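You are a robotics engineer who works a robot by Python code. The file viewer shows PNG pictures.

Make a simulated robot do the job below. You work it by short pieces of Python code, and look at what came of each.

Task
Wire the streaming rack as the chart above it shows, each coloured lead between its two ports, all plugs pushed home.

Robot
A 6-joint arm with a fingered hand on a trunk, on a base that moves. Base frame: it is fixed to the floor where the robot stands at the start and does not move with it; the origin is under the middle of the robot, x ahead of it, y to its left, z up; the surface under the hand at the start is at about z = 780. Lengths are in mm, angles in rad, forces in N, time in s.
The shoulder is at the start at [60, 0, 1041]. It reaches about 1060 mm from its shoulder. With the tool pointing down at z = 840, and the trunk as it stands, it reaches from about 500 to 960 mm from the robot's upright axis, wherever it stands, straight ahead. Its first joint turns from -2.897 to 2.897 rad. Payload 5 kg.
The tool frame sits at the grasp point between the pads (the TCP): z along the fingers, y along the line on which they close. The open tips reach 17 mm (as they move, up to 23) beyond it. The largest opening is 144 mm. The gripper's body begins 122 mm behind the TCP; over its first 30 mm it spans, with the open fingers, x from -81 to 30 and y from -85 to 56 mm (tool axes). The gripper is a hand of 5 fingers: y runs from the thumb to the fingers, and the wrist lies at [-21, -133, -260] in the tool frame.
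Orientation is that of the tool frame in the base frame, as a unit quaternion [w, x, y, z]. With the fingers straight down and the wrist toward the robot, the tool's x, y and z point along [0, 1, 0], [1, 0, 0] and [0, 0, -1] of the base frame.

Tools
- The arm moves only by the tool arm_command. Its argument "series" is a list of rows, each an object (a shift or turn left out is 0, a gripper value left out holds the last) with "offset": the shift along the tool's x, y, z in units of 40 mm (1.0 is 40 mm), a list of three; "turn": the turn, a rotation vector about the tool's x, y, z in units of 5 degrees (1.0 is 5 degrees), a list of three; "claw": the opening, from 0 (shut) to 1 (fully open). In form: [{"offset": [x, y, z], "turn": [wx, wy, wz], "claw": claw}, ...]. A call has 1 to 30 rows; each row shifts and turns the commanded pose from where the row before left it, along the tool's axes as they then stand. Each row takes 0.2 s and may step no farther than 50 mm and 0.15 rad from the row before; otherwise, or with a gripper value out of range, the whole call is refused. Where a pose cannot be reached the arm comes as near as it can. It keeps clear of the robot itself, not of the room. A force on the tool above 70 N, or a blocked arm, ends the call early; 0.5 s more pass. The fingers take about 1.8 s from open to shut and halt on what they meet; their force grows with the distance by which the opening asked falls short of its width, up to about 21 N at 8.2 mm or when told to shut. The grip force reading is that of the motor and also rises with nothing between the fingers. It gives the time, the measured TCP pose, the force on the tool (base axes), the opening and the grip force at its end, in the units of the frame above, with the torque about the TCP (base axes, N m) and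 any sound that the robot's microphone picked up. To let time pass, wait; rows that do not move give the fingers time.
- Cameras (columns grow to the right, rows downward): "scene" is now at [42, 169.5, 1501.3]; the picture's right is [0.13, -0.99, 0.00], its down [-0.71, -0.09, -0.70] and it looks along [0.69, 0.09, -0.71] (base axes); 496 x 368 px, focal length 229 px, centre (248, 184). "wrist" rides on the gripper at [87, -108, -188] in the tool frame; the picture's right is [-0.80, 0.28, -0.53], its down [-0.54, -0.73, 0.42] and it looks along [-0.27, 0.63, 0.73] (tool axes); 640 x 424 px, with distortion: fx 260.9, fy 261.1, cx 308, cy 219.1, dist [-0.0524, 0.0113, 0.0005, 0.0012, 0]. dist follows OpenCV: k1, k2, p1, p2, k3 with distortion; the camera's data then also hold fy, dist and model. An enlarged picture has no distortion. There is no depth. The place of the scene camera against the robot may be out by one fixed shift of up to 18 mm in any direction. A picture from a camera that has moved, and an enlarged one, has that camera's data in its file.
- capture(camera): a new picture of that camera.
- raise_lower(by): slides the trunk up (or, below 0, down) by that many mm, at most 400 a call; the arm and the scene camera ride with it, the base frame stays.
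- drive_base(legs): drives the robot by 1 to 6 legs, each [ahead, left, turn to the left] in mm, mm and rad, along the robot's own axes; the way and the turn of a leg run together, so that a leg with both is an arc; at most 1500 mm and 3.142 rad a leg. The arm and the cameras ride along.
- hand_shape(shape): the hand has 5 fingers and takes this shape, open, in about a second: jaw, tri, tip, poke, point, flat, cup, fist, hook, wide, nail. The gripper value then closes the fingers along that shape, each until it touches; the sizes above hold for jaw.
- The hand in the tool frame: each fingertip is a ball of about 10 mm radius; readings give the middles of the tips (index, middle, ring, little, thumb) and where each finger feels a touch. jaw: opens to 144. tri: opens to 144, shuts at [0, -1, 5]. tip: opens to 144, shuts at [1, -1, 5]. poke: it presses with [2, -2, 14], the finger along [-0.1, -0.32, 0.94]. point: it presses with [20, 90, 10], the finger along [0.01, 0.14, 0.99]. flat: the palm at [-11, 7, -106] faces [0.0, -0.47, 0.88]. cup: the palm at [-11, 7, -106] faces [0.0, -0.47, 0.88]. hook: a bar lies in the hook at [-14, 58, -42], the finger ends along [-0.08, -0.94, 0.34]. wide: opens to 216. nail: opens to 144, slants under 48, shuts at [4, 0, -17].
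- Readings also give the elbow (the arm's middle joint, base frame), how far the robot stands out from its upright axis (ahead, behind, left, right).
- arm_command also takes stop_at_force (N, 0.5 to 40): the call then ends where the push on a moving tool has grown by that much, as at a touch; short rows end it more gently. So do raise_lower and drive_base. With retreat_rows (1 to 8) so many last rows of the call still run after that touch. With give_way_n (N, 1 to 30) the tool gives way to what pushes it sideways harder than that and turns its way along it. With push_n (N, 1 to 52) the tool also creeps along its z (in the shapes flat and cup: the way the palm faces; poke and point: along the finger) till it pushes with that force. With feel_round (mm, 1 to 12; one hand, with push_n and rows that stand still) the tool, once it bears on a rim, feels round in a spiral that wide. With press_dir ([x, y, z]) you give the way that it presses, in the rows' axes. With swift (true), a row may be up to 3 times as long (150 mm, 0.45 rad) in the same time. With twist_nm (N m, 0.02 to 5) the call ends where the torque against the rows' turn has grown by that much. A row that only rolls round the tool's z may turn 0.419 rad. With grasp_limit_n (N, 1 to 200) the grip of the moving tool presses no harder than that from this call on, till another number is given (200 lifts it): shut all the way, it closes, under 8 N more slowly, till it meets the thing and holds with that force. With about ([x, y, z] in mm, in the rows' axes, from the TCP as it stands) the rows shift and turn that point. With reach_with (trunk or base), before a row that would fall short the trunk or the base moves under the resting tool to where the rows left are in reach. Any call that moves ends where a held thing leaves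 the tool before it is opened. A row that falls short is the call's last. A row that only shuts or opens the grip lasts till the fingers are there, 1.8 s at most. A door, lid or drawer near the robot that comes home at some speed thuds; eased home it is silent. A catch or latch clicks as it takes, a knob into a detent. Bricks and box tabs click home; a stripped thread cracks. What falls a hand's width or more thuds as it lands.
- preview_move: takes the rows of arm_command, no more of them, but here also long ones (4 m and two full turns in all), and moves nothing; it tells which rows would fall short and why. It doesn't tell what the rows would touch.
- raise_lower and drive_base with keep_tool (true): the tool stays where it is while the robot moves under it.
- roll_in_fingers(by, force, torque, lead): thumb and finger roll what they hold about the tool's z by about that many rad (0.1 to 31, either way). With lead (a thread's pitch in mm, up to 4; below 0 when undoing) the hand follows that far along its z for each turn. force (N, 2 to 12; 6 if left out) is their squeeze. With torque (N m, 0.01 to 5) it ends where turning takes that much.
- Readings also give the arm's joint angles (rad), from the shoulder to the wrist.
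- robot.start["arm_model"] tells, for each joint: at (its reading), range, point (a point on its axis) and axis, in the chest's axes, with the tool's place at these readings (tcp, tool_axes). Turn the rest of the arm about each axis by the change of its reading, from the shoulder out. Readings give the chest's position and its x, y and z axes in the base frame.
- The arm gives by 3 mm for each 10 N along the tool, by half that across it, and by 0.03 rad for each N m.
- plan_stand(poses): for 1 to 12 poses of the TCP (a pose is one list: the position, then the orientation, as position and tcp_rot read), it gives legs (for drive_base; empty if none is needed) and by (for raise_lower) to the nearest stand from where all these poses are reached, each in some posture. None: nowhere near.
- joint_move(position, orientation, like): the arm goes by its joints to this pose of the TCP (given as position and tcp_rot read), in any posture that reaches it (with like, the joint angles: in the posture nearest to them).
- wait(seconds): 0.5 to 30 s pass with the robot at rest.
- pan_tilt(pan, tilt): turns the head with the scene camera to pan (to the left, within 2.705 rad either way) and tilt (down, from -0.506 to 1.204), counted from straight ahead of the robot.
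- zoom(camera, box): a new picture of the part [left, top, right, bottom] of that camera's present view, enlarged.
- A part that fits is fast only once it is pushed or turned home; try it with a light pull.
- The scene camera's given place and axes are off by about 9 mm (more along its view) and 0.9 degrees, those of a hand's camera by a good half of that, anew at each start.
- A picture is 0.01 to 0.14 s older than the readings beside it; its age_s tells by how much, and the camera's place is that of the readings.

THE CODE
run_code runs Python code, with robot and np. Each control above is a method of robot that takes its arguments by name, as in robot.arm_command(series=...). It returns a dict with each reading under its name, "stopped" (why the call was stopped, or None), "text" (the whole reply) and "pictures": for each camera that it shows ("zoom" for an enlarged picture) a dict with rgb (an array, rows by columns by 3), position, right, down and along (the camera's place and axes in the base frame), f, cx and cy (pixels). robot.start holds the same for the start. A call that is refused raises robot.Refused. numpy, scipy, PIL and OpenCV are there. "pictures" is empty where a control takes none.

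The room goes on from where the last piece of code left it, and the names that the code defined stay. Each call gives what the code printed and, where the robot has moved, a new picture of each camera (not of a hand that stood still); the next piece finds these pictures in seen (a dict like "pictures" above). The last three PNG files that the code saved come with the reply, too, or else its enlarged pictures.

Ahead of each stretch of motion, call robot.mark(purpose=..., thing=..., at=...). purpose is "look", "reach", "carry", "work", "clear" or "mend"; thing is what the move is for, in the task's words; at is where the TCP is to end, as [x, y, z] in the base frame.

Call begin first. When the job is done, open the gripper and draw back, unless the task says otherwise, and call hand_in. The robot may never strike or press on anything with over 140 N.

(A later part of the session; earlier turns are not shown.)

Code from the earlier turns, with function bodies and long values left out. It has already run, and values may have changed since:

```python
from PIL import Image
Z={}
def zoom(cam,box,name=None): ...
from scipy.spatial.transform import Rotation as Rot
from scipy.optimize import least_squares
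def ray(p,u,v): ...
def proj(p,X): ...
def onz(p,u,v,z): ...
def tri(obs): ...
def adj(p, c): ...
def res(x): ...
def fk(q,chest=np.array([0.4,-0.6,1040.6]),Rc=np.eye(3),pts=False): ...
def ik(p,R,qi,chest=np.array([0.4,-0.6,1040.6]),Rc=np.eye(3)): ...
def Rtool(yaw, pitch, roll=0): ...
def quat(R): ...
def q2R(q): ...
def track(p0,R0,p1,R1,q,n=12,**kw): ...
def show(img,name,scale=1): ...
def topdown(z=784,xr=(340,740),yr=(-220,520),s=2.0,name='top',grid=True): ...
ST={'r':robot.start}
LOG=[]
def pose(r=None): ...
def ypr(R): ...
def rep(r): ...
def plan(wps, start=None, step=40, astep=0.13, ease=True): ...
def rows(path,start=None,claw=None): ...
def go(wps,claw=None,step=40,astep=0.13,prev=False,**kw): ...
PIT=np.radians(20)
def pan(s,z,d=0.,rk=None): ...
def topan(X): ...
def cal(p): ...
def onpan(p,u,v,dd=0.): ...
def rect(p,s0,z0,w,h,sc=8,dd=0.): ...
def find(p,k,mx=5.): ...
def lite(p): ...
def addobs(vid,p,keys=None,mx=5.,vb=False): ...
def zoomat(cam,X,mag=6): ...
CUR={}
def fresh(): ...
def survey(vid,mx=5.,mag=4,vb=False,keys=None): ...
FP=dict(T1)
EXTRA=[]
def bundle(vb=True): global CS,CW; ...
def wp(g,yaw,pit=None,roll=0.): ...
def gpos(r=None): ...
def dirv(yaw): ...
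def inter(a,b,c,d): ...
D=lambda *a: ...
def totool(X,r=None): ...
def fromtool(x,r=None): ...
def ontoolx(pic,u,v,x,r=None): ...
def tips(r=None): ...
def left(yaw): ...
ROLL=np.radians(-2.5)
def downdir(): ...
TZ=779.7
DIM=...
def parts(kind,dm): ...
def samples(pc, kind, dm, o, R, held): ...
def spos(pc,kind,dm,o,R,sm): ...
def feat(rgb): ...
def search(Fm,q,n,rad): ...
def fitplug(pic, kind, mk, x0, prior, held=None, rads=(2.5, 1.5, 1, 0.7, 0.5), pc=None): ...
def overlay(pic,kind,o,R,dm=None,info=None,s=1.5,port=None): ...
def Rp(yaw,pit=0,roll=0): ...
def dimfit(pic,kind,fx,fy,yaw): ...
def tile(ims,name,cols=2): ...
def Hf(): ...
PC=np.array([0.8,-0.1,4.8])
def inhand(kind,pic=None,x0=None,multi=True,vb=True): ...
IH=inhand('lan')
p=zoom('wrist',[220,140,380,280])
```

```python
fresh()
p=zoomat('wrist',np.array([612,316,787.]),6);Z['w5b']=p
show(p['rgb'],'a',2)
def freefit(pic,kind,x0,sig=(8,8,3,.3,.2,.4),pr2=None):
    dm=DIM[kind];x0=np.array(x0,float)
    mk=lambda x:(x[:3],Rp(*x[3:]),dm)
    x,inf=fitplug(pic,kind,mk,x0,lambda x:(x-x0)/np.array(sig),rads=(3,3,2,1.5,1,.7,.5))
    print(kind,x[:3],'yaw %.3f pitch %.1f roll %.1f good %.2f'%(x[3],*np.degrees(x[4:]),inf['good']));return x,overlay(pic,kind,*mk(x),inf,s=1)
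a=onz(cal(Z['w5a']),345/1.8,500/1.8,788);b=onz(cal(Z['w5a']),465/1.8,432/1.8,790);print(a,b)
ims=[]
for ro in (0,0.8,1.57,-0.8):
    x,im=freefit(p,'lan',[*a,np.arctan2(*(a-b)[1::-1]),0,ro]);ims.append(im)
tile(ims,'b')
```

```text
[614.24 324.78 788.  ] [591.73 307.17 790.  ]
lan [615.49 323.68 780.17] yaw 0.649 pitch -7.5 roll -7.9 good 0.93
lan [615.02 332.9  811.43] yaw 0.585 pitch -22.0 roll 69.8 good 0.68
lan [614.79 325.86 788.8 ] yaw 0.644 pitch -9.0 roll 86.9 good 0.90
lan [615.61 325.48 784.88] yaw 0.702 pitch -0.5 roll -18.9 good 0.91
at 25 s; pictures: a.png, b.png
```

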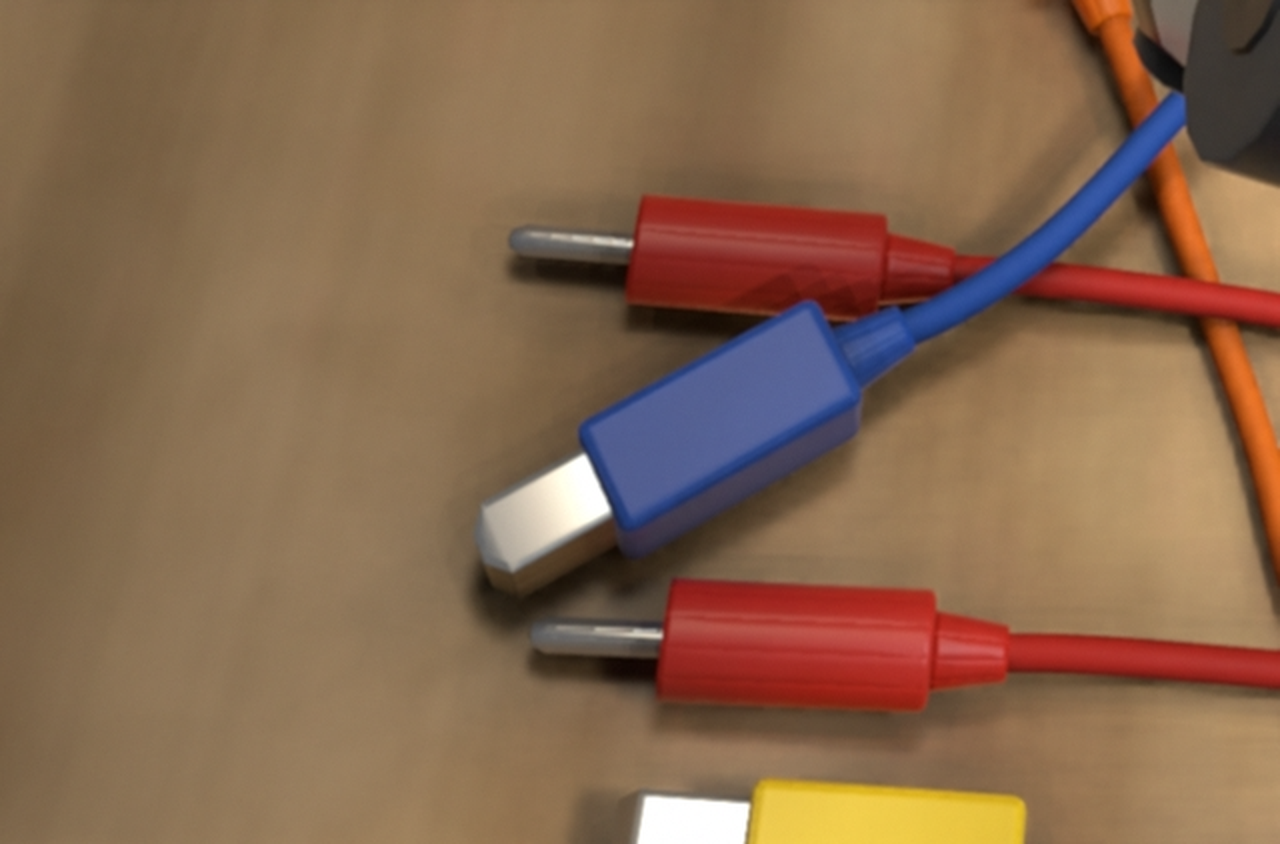

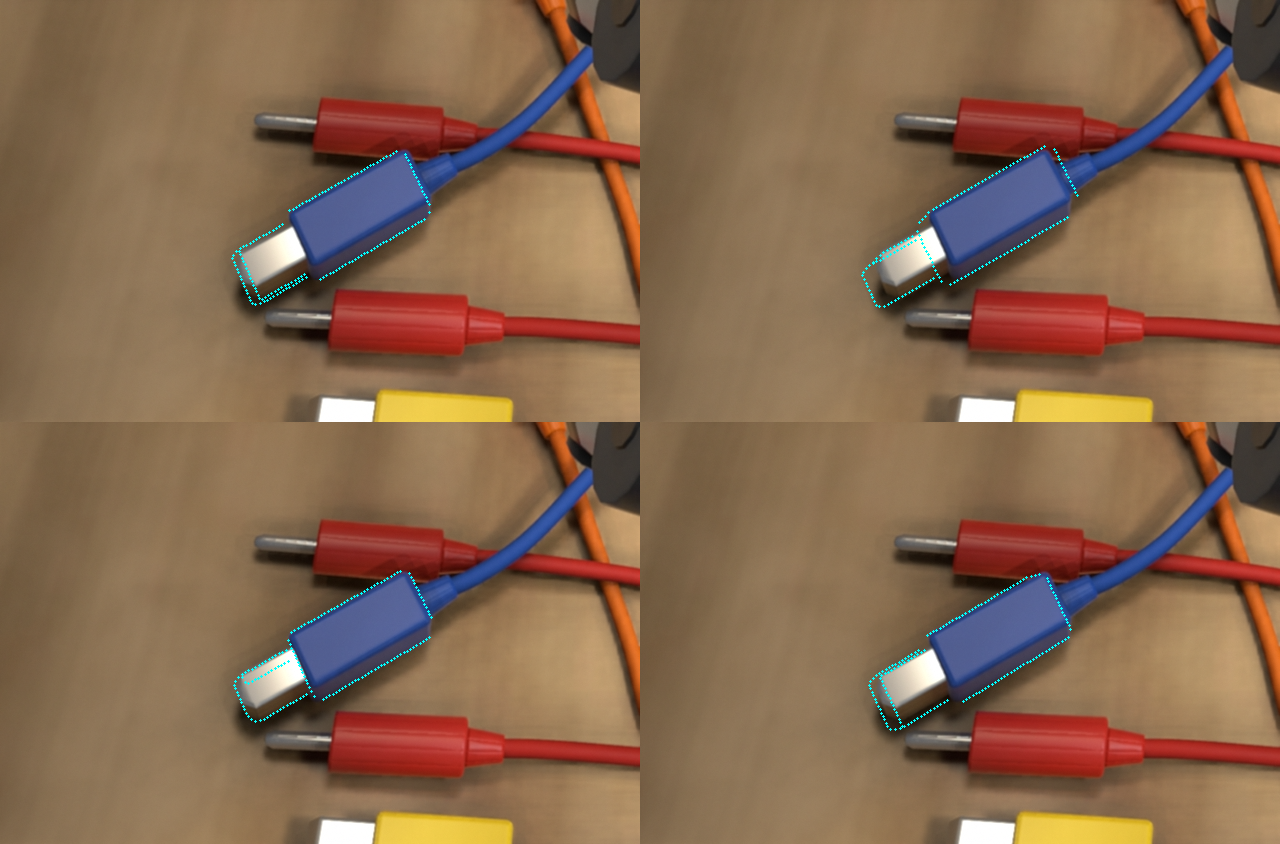

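```python
def tablefit(kind,cen,yaw,cam='wrist',mag=6,free=False,roll=0.):
    dm=DIM[kind];c=np.array([cen[0],cen[1],TZ+dm['H']/2]);pic=zoomat(cam,c+dirv(yaw)*4,mag);best=None
    mk=lambda x:(x[:3],Rp(*x[3:]),dm)
    for dx,dy in((0,0),(3,0),(-3,0),(0,3),(0,-3)):
        x0=np.r_[c+dirv(yaw)*(14+dx)+left(yaw)*dy,yaw,0,roll]
        sig=np.array([10,10,3 if free else .3,.3,.2 if free else .02,.3 if free and kind!='aud' else .005])
        x,inf=fitplug(pic,kind,mk,x0,lambda x:(x-x0)/sig,rads=(3,2,1.5,1,.7,.5))
        if best is None or inf['good']>best[1]['good']+.01: best=(x,inf)
        if inf['good']>0.93: break
    x,inf=best
    print(kind,'front',x[:3],'yaw %.3f pitch %.1f roll %.1f good %.2f'%(x[3],*np.degrees(x[4:]),inf['good']))
    return dict(front=x[:3],yaw=x[3],x=x,kind=kind,im=overlay(pic,kind,*mk(x),inf,s=1))
PL={}
PL['k1']=tablefit('hdmi',FP['k1'],-0.29);PL['k2']=tablefit('hdmi',FP['k2'],-0.27);PL['b1']=tablefit('lan',FP['b1'],-1.32)
tile([PL[k]['im'] for k in('k1','k2','b1')],'a')
G=np.array([2.8,-0.2,-16.6]);ROLL=0.
k=PL['k1'];yaw=k['yaw'];g=k['front']-17*dirv(yaw);g[2]=0
robot.mark(purpose='reach',thing='black plug, to unhook its lead from the blue one',at=[float(g[0]),float(g[1]),775])
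r=rep(robot.hand_shape(shape='nail'))
g2=g+left(yaw)*6
r=go([wp([605,190,880],yaw),wp(g2+[0,0,812],yaw)],claw=27,step=25);print(r['fingertips'])
fresh();p=zoomat('wrist',gpos(),3.5);show(p['rgb'],'b',1.5)
print(survey('w6'))
```

```text
hdmi front [643.57  90.01 779.7 ] yaw -0.374 pitch -0.3 roll -0.1 good 0.95
hdmi front [632.46  52.83 778.5 ] yaw -0.303 pitch -0.2 roll -0.0 good 0.91
lan front [531.53 -25.43 786.43] yaw -1.311 pitch 3.7 roll 4.2 good 0.29
t 25.9 p [566.7 311.7 929.8] yaw -0.208 pitch 19.9 roll -2.8 F [-0.2, -0.5, -0.6] open 134.1 grip 0.2 stop None
t 29.1 p [633.4  97.9 793.1] yaw -0.370 pitch 19.8 roll -0.0 F [0.0, 0.6, 0.4] open 26.5 grip 0.0 stop None
   > joints allow a turn about the tool's z of: [1.222, -1.92]
[[3.8, 24.0, -14.9], [-13.0, -5.8, -66.9], [-35.9, -10.1, -78.7], [-51.6, -11.9, -87.2], [3.4, -24.9, -18.2]]
['cap_aud', 'cap_out', 'sR2', 'pc_b']
at 29 s; pictures: scene, wrist, a.png, b.png
```

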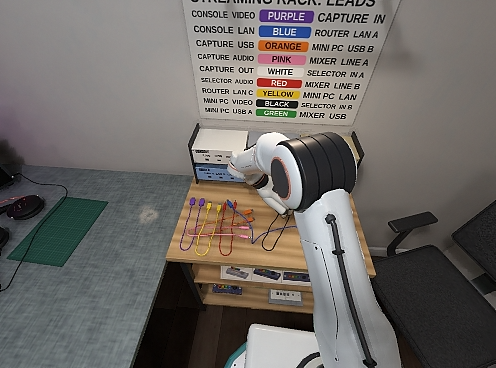

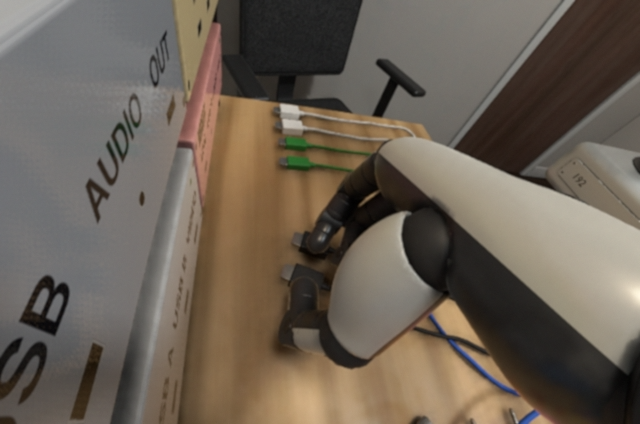

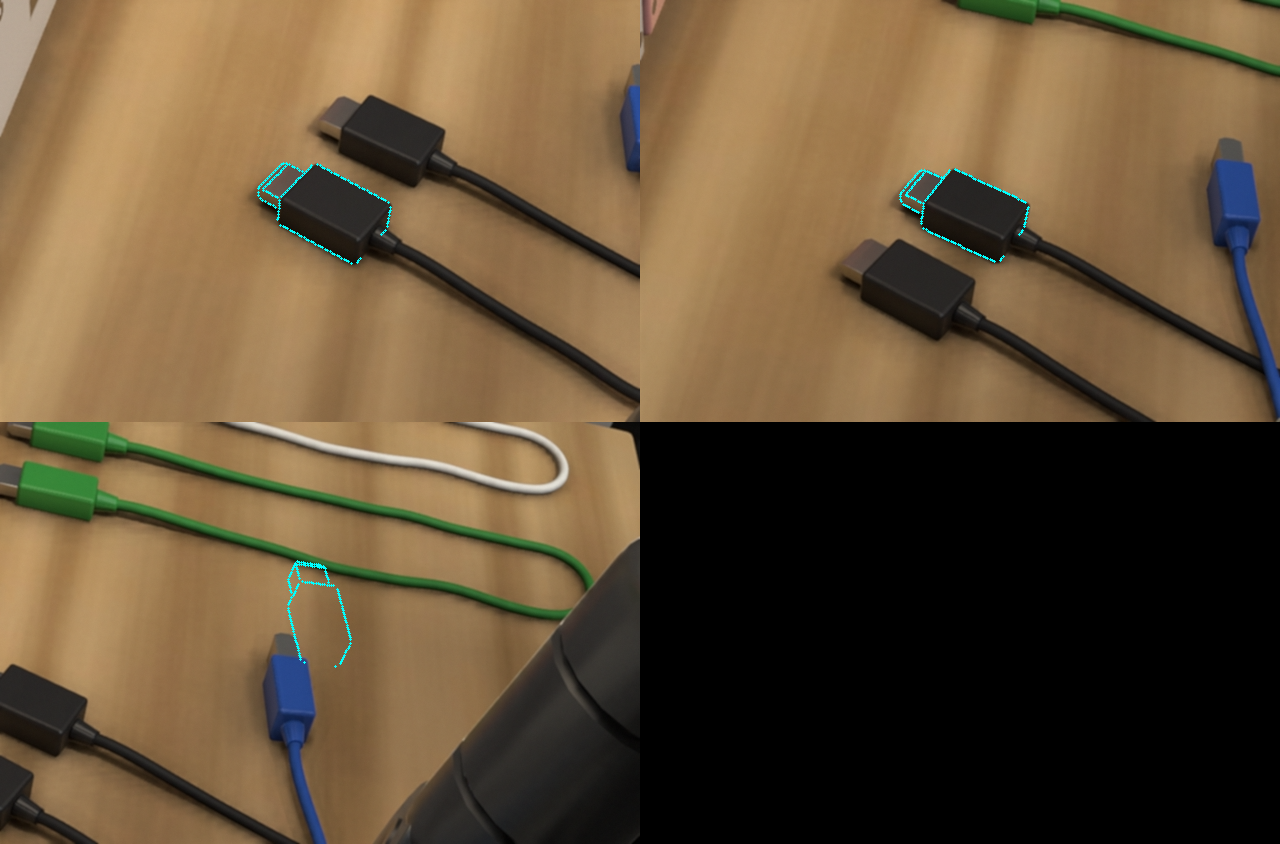

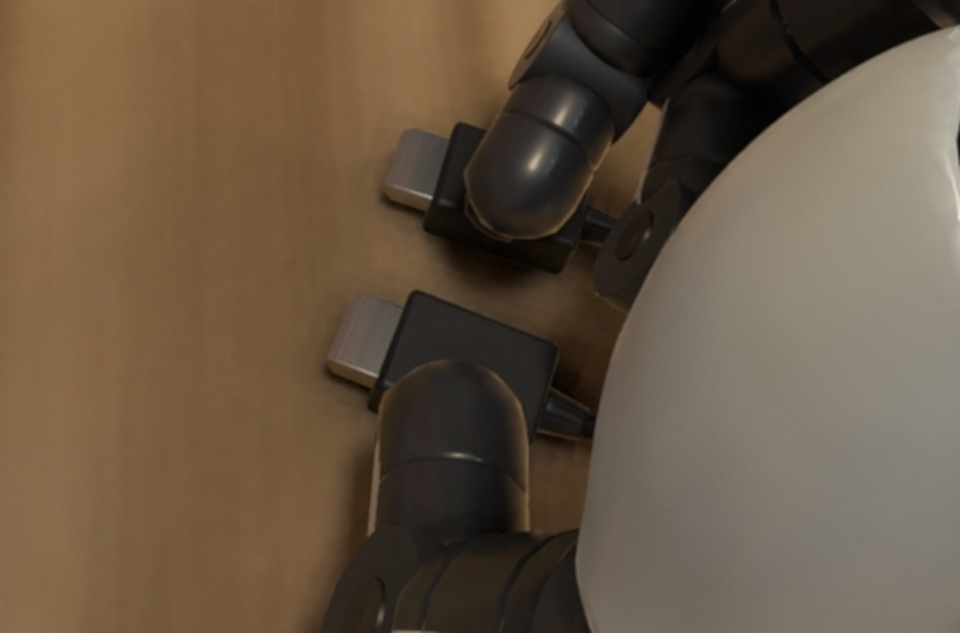

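```python
def fitplug(pic,kind,mk,x0,prior,held=None,rads=(2.5,1.5,1,.7,.5),pc=None):
    pc=pc or cal(pic);Fm=feat(pic['rgb']);x=np.array(x0,float)
    for rad in rads:
        o,R,dm=mk(x);sm=samples(pc,kind,dm,o,R,held(x) if held else None);q,n,sc=spos(pc,kind,dm,o,R,sm)
        uv,w=search(Fm,q,n,max(rad*sc,2))
        def f(x):
            o,R,dm=mk(x);e=((spos(pc,kind,dm,o,R,sm)[0]-uv)*n).sum(1)/(sc*max(0.2,rad*0.25))
            return np.r_[0.5*w*np.sign(e)*np.sqrt(np.log1p(e*e)),prior(x)]
        s=least_squares(f,x,x_scale='jac',max_nfev=20);x=s.x
    o,R,dm=mk(x);e=((spos(pc,kind,dm,o,R,sm)[0]-uv)*n).sum(1)/sc
    return x,dict(sm=sm,uv=uv,n=n,w=w,e=e,good=float(((abs(e)<0.3)&(w>0.4)).mean()),sc=sc)
PL['k1']=tablefit('hdmi',FP['k1'],-0.33);PL['k2']=tablefit('hdmi',FP['k2'],-0.3)
tile([PL[k]['im'] for k in('k1','k2')],'a')
k=PL['k1'];print(left(k['yaw'])@(PL['k2']['front']-k['front']),left(k['yaw'])@(gpos()-k['front']),dirv(k['yaw'])@(gpos()-k['front']))
p=zoom('scene',[200,185,330,262]);show(p['rgb'],'b',2)
```

```text
hdmi front [641.58  94.9  785.85] yaw -0.383 pitch -0.4 roll -0.0 good 0.78
hdmi front [630.64  59.43 785.76] yaw -0.349 pitch 0.6 roll -0.0 good 0.72
-36.98798198845908 -0.10650211917862157 -11.70554575633942
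at 29 s; pictures: a.png, b.png
```

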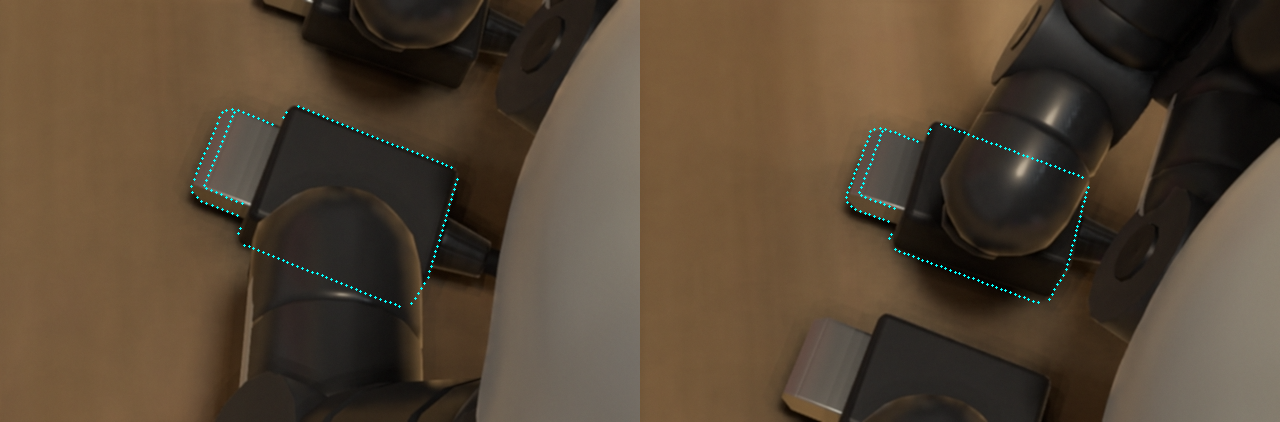

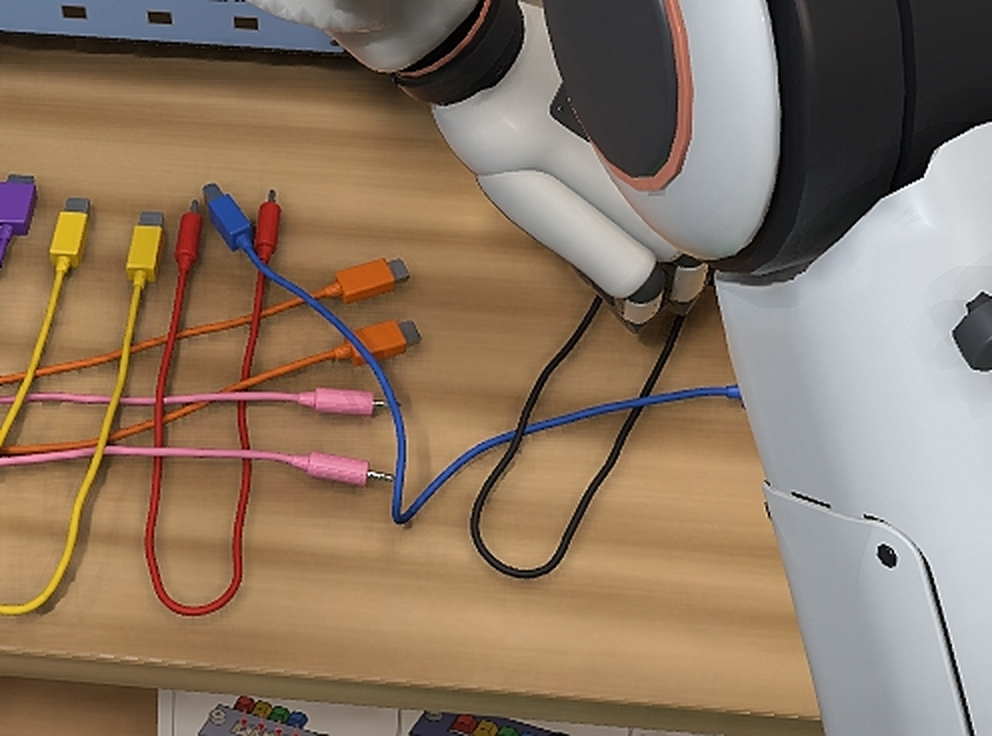

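```python
k=PL['k1'];yaw=k['yaw'];g=k['front']-17*dirv(yaw);g[2]=0
L=left(yaw);up=np.array([0,0,1.])
r=go([wp(g+L*5.7+up*(TZ+24),yaw),wp(g+L*6+up*(TZ+17),yaw),wp(g+L*13+up*(TZ+15.5),yaw)],step=6)
r=go([wp(g+L*14+up*(TZ+5),yaw)],step=3,stop_at_force=2.5);print(gpos(),r['fingertips'])
fresh();p=zoomat('wrist',gpos(),4);show(p['rgb'],'b',1.5)
```

```text
t 30.8 p [632.6 112.9 780.9] yaw -0.383 pitch 20.1 roll -0.2 F [0.8, -0.4, 4.8] open 27.5 grip 0.0 stop None
   > touch: [[-0.3, 36.1, -10.9], -, -, -, -]
   > joints allow a turn about the tool's z of: [1.222, -2.094]
t 32.0 p [632.4 113.  781.4] yaw -0.385 pitch 20.2 roll -0.2 F [0.2, 0.0, 1.5] open 27.5 grip 0.1 stop stopped in row 3: the force on the tool changed by as much as was asked; the commanded pose now lies on the row's line, as far along as the tool got
   > touch: [[-1.6, 39.0, -11.6], -, -, -, -]
   > joints allow a turn about the tool's z of: [1.222, -2.094]
   > stopped in row 3: the force on the tool changed by as much as was asked; the commanded pose now lies on the row's line, as far along as the tool got
[629.61 114.4  797.94] [[2.6, 23.7, -16.1], [-11.9, -5.0, -66.7], [-35.9, -10.1, -78.7], [-51.6, -11.9, -87.2], [3.4, -24.9, -18.2]]
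at 32 s; pictures: scene, wrist, b.png
```

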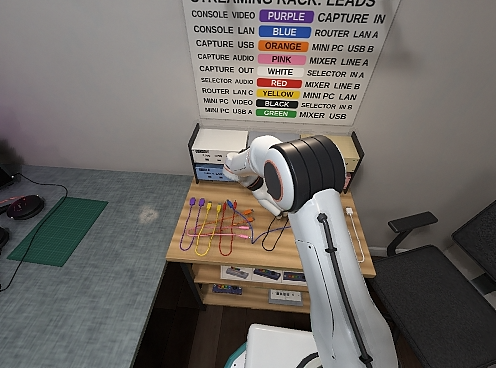

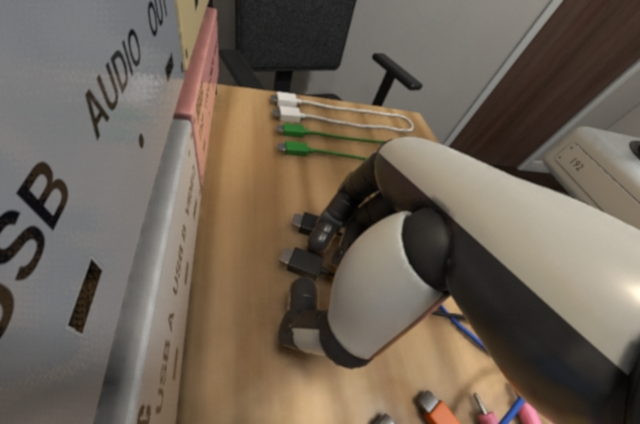

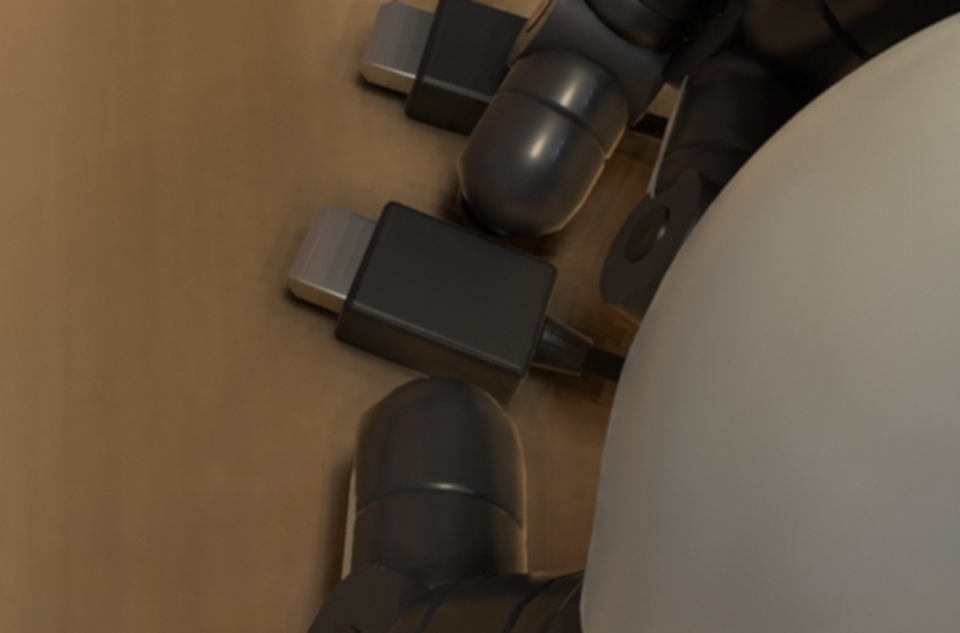

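```python
g1=gpos();g1[2]=0
r=go([wp(g1+L*10+up*(TZ+19),yaw+0.04),wp(g1+L*21+up*(TZ+17.5),yaw+0.1)],step=8)
yaw2=yaw+0.1
r=go([wp(g1+L*22+up*(TZ+5),yaw2)],step=3,stop_at_force=2.5);print(gpos(),r['fingertips'])
fresh();p=zoomat('wrist',gpos(),4);show(p['rgb'],'b',1.5)
```

```text
t 33.3 p [639.5 131.8 781.9] yaw -0.284 pitch 20.0 roll 0.3 F [-0.3, -0.5, 0.0] open 27.4 grip 0.1 stop None
   > joints allow a turn about the tool's z of: [1.222, -1.92]
t 34.9 p [638.5 134.3 775.2] yaw -0.284 pitch 20.0 roll 0.3 F [-0.6, 0.5, 1.3] open 27.5 grip 0.0 stop stopped in row 5: the force on the tool changed by as much as was asked; the commanded pose now lies on the row's line, as far along as the tool got
   > touch: [[-2.8, 17.4, -6.8], -, -, -, -]
   > joints allow a turn about the tool's z of: [1.222, -1.92]
   > stopped in row 5: the force on the tool changed by as much as was asked; the commanded pose now lies on the row's line, as far along as the tool got
[635.62 135.26 791.76] [[2.7, 24.3, -16.1], [-11.9, -5.0, -66.7], [-35.9, -10.1, -78.7], [-51.6, -11.9, -87.2], [3.4, -24.9, -18.2]]
at 35 s; pictures: scene, wrist, b.png
```

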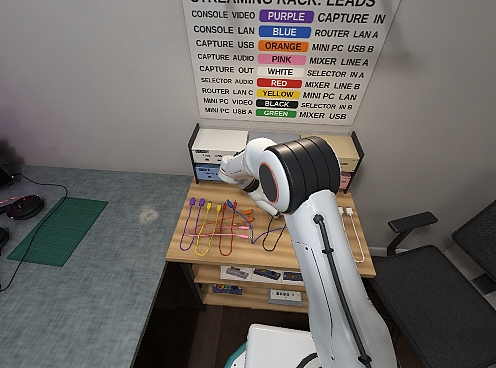

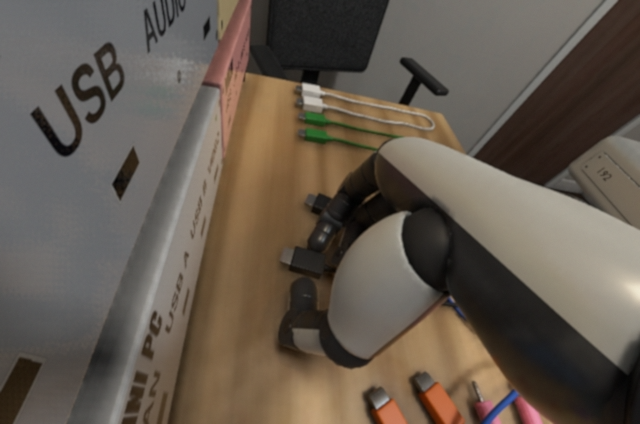

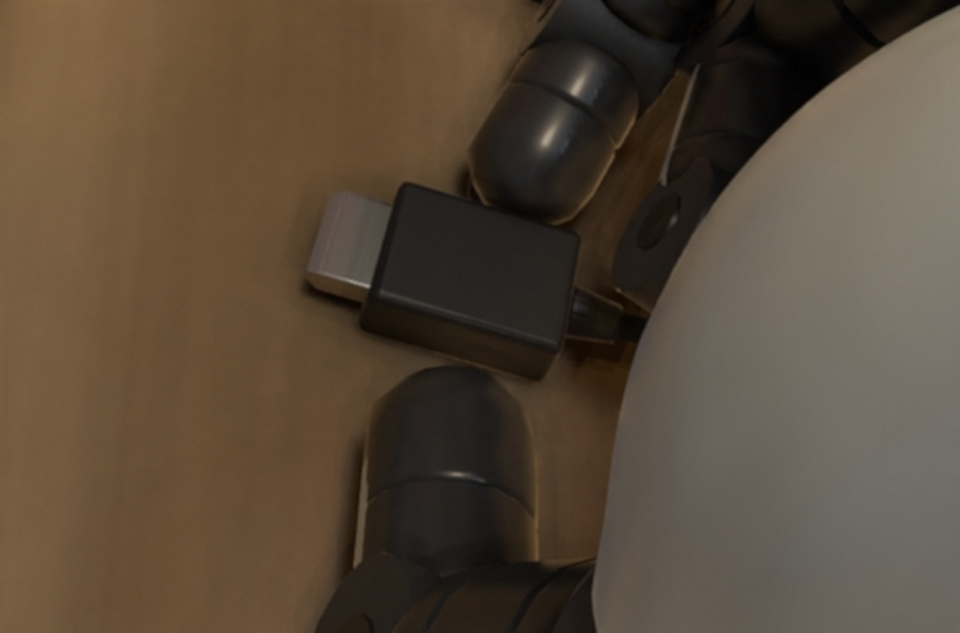

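```python
ROLL=np.radians(-2.3)
gg=gpos()+[0,0,-1.9]
rs=rows(plan([wp(gg,yaw2,roll=ROLL)],step=2))+[{'claw':0.0}]
r=rep(robot.arm_command(series=rs,grasp_limit_n=6));print(gpos(),r['fingertips'],tips())
fresh();p=zoomat('wrist',gpos(),5);show(p['rgb'],'a',1.5)
robot.mark(purpose='carry',thing='black plug, off the blue lead',at=[440,20,776])
r=go([wp(gg+[-4,0,20],yaw2,roll=ROLL)],step=8);print(gpos(),r['fingertips'],tips())
PC=np.array([3.0,-0.1,-16.8])
IH=inhand('hdmi',x0=[-17,0,4.5,0,0,0.03]);IH['im'].save('b.png')
```

```text
t 36.9 p [639.9 132.9 774.1] yaw -0.281 pitch 19.9 roll -2.0 F [0.1, 1.0, 3.2] open 17.2 grip 5.5 stop None
   > touch: [[4.1, 8.8, -17.1], -, -, -, [1.3, -17.4, -14.5]]
   > joints allow a turn about the tool's z of: [1.222, -1.92]
[637.2  134.48 790.64] [[4.2, 15.9, -16.7], [-12.1, -5.0, -69.5], [-35.6, -10.6, -81.4], [-50.0, -11.8, -90.0], [4.2, -21.5, -19.6]] (array([  4.2 ,  -2.8 , -18.15]), np.float64(37.51226466104119))
t 38.1 p [634.8 133.7 792.6] yaw -0.281 pitch 20.0 roll -2.5 F [-0.2, 0.0, 0.2] open 14.9 grip 2.9 stop None
   > touch: [[2.8, 9.2, -15.9], -, -, -, [3.9, -11.0, -16.4]]
   > joints allow a turn about the tool's z of: [1.222, -2.094]
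[632.12 135.45 809.13] [[4.5, 17.1, -15.1], [-11.9, -4.6, -76.7], [-35.8, -7.9, -88.7], [-51.6, -8.8, -96.2], [3.4, -21.1, -17.5]] (array([  3.95,  -2.  , -16.3 ]), np.float64(38.291121686364846))
inhand [-14.33   0.18   2.85] deg [ 6.06 -0.05  1.44] good 0.86
at 38 s; pictures: scene, wrist, a.png, b.png
```

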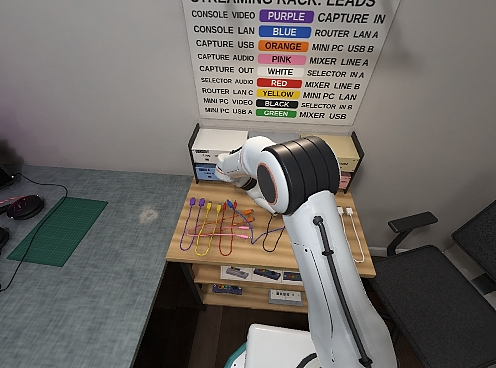

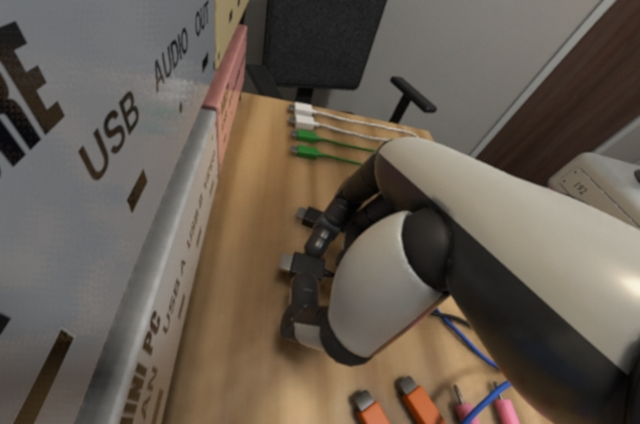

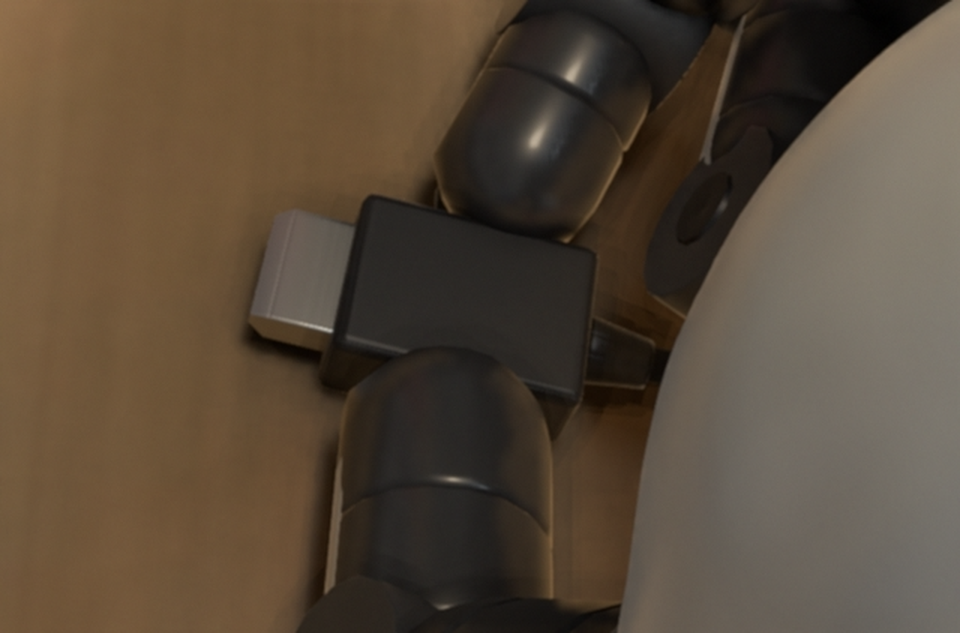

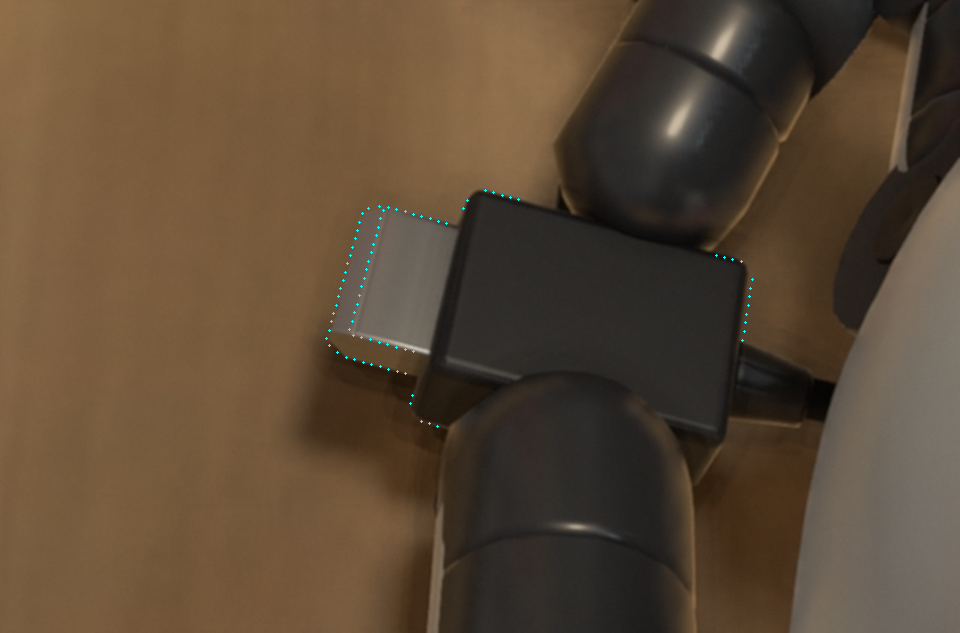

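```python
w=[wp([600,105,845],-0.5,roll=ROLL),wp([520,35,850],-0.95,roll=ROLL),wp([442,8,812],-1.3,roll=ROLL)]
go(w,prev=True)
r=go(w,step=30,grasp_limit_n=14);print(tips())
IH=inhand('hdmi',x0=[-15,0,3,0,0,0.03]);IH['im'].save('b.png')
p=zoom('scene',[200,185,350,275]);show(p['rgb'],'a',2)
```

```text
9 every row is in reach
fingertips at the last pose, as now bent (base frame): [[425.0, 2.0, 811.0], [439.0, 43.0, 863.0], [435.0, 70.0, 865.0], [431.0, 87.0, 867.0], [461.0, 14.0, 812.0]]
t 40.6 p [439.4   5.8 796.6] yaw -1.303 pitch 20.2 roll -2.4 F [0.1, 0.1, -0.2] open 13.4 grip 6.6 stop None
   > touch: [[3.3, 8.8, -16.4], -, -, -, [4.1, -11.2, -17.1]]
   > joints allow a turn about the tool's z of: [0.175, -2.094]
(array([  4.45,  -2.2 , -16.55]), np.float64(34.475788605918794))
inhand [-15.61  -0.09   7.05] deg [ 4.92 -0.03  1.68] good 1.00
at 41 s; pictures: scene, wrist, b.png, a.png
```

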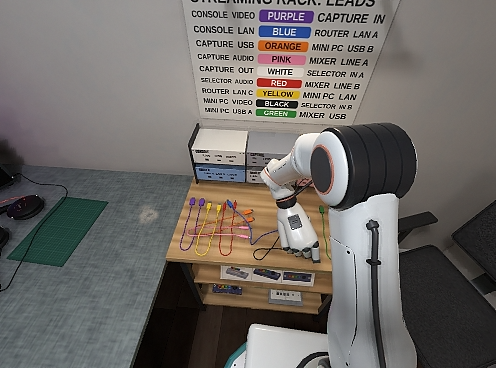

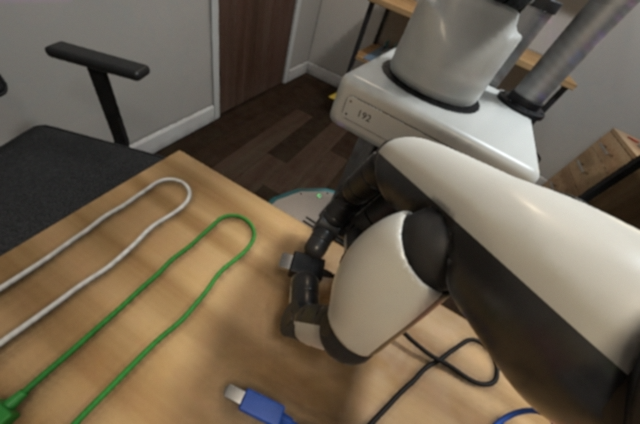

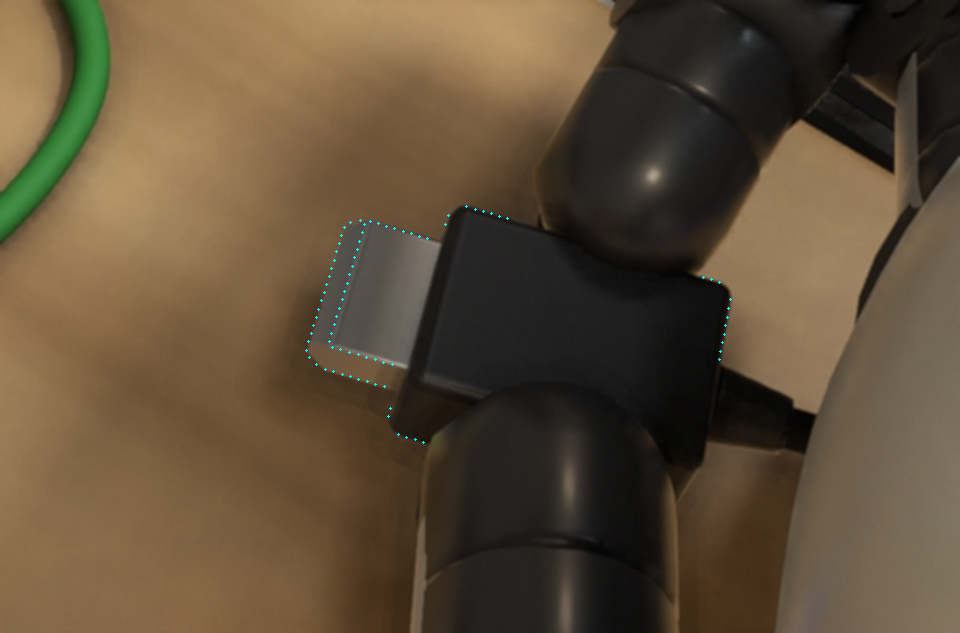

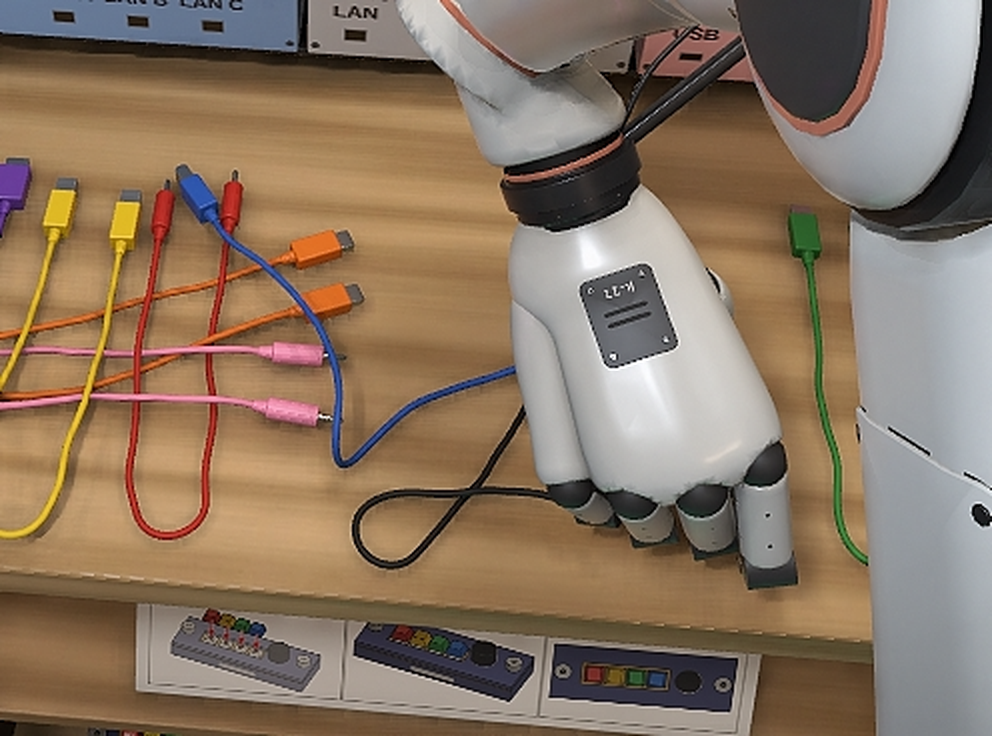

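```python
a=IH['pic']['rgb'].copy()
r=rep(robot.wait(seconds=2));print(r['fingertips'])
IH2=inhand('hdmi',x0=IH['x'],multi=False);b=IH2['pic']['rgb']
tile([Image.fromarray(a),Image.fromarray(b)],'a')
```

```text
t 42.7 p [440.1   7.5 795.7] yaw -1.303 pitch 20.1 roll -2.5 F [-0.4, -0.6, 0.1] open 13.3 grip 6.2 stop None
   > mean force: [-0.21, 0.0, -0.31]
   > touch: [[4.2, 8.8, -15.5], -, -, -, [3.7, -11.2, -16.7]]
[[4.9, 15.0, -15.5], [-12.3, -2.8, -83.7], [-35.3, -6.0, -92.1], [-52.8, -6.9, -101.7], [4.0, -19.4, -17.6]]
inhand [-17.44   0.23   4.58] deg [4.98 3.69 1.31] good 0.87
at 43 s; pictures: scene, wrist, a.png
```

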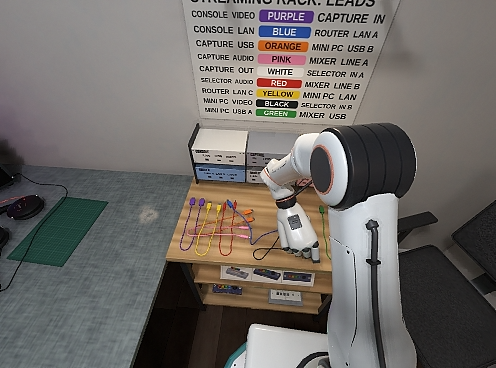

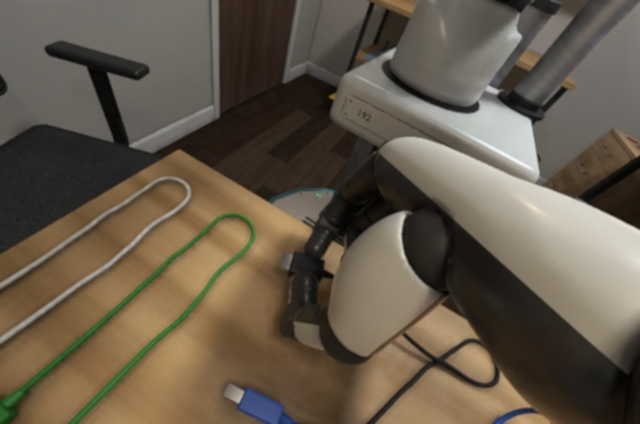

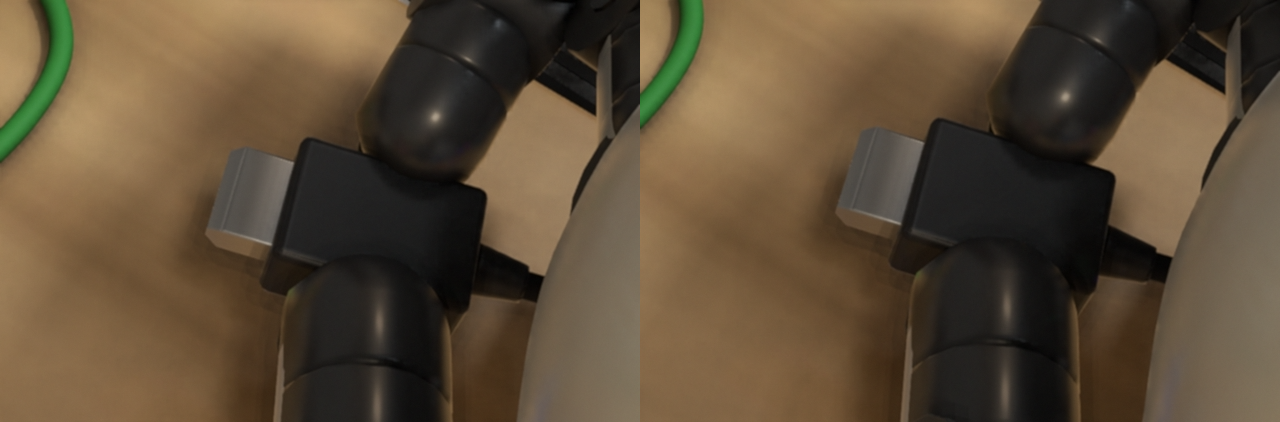

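```python
for r in LOG+[robot.start]:
    if 'wrist' in r.get('pictures',{}):
        c=r['pictures']['wrist'];p,R=pose(r);Rc=np.stack([c['right'],c['down'],c['along']],1)
        q=np.array(r['joint angles']);pf,Rf=fk(q,np.array(r['chest position']),np.array(r['chest axes']).T)
        with np.printoptions(precision=3): print(r['time'],np.round(R.T@(c['position']-p),1),(R.T@Rc)[:,2],(R.T@Rc)[:,0],np.round(pf-p,1))
print(totool(CUR['wrist']['position']),totool(IH2['pic']['position']),totool(IH['pic']['position']),totool(IH['pic']['position'],LOG[-2]))
print(CUR['wrist']['position'],IH2['pic']['position'],IH['pic']['position'],IH['pic']['cx'],IH['pic']['cy'],IH2['pic']['cx'],IH2['pic']['cy'])
print(LOG[-2]['pictures']['wrist']['position'],seen['wrist']['position'])
```

```text
0.0 [  87.9 -109.3 -188.5] [-0.268  0.626  0.733] [-0.796  0.284 -0.534] [-0.2 -0.9  1.2]
[  89.46 -106.59 -187.59] [  89.46 -106.59 -187.59] [  88.93 -106.72 -187.26] [  87.54 -108.12 -186.7 ]
[556.6  19.3 997.8] [556.6  19.3 997.8] [556.6  19.7 997.3] 383.3 -51.5 374.0 -70.3
Traceback (most recent call last):
  File "code36", line 9, in <module>
    print(LOG[-2]['pictures']['wrist']['position'],seen['wrist']['position'])
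          ~~~~~~~~~~~~~~~~~~~^^^^^^^^^
KeyError: 'wrist'
at 43 s; pictures: none, as the robot has not moved
```

```python
def camR(c):
    U,_,Vt=np.linalg.svd(np.stack([c['right'],c['down'],c['along']],1));return U@Vt
MS=[]
def addmount(c,r):
    p,R=np.array(r['position']),q2R(r['tcp_rot']);MS.append((R.T@(np.array(c['position'])-p),R.T@camR(c)))
tt={r['time']:r for r in LOG}
addmount(robot.start['pictures']['wrist'],robot.start)
for k,t in dict(f1=4.2,w2a=7.6,w3f=9.7,w4f=14.3,h1=21.2,w5a=24.3).items(): addmount(Z[k],tt[t])
addmount(IH['pic'],tt[40.6]);addmount(IH2['pic'],tt[42.7])
print(np.array([m[0] for m in MS]))
MR=Rot.from_matrix(np.array([m[1] for m in MS])).mean().as_matrix();MP=np.array([87.3,-108.0,-187.9])
print(np.mean([m[0] for m in MS],0),np.array([Rot.from_matrix(MR.T@m[1]).as_rotvec()*1000 for m in MS]).std(0))
def pose(r=None):
    if r is not None: return np.array(r['position'],float),q2R(r['tcp_rot'])
    c=CUR['wrist'];R=camR(c)@MR.T;return np.array(c['position'])-R@MP,R
def rep(r):
    ST['r']=r;LOG.append(r);CUR['wrist']=robot.capture(camera='wrist')['pictures']['wrist'];addmount(CUR['wrist'],r)
    p,R=pose();a=ypr(R)
    print('t',r['time'],'G',np.round(gpos(),1),'yaw %.3f pitch %.1f roll %.1f'%(a[0],np.degrees(a[1]),np.degrees(a[2])),'F',r['contact_force'],'open',r['opening'],'grip',r['grasp_force'],'STOP' if r['stopped'] else '')
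    known=('time','position','tcp_rot','contact_force','torque','opening','grasp_force','shape','fingertips','joint angles','elbow','trunk travel','robot x','stands out','chest','head pan','joints allow')
    for l in r['text'].split('\n'):
        if l.strip() and not l.startswith(known): print('   >',l[:260].replace('; the commanded pose now lies on the row\'s line, as far along as the tool got',''))
    return r
fresh();gg=gpos();yaw=-1.3
r=go([wp([gg[0],gg[1],TZ+8],yaw,roll=ROLL)],step=5,stop_at_force=2)
robot.mark(purpose='clear',thing='black plug',at=[442,10,815])
r=rep(robot.arm_command(series=[{'claw':27/144}]))
PL['b1']=tablefit('lan',[532.5,21],-1.36);PL['k1']=tablefit('hdmi',gpos(),-1.22);tile([PL['b1']['im'],PL['k1']['im']],'a')
```

```text
[[  87.85 -109.28 -188.5 ]
 [  87.4  -107.22 -186.7 ]
 [  87.75 -105.42 -186.62]
 [  87.42 -107.56 -187.7 ]
 [  88.34 -107.29 -187.19]
 [  88.95 -108.7  -188.26]
 [  86.65 -107.13 -188.31]
 [  87.54 -108.12 -186.7 ]
 [  89.46 -106.59 -187.59]]
[  87.93 -107.48 -187.51] [1.36 1.88 1.91]
t 44.6 G [441.    7.9 790.5] yaw -1.303 pitch 20.1 roll -2.5 F [-0.1, 0.5, 0.9] open 13.8 grip 7.4 STOP
   > touch: [[4.1, 9.2, -15.9], -, -, -, [4.5, -12.0, -17.1]]
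   > stopped in row 7: the force on the tool changed by as much as was asked
t 46.1 G [440.9   7.9 790.9] yaw -1.303 pitch 20.1 roll -2.5 F [-1.2, -0.9, 3.5] open 29.8 grip 0.1 
   > mean force: [-0.54, -0.33, 1.13]
   > touch: [-, -, -, -, [-4.0, -32.1, -8.0]]
lan front [537.82   8.73 786.4 ] yaw -1.477 pitch -0.1 roll 0.0 good 0.20
hdmi front [443.    -9.77 785.72] yaw -1.537 pitch 0.1 roll -0.0 good 0.96
at 46 s; pictures: scene, wrist, a.png
```

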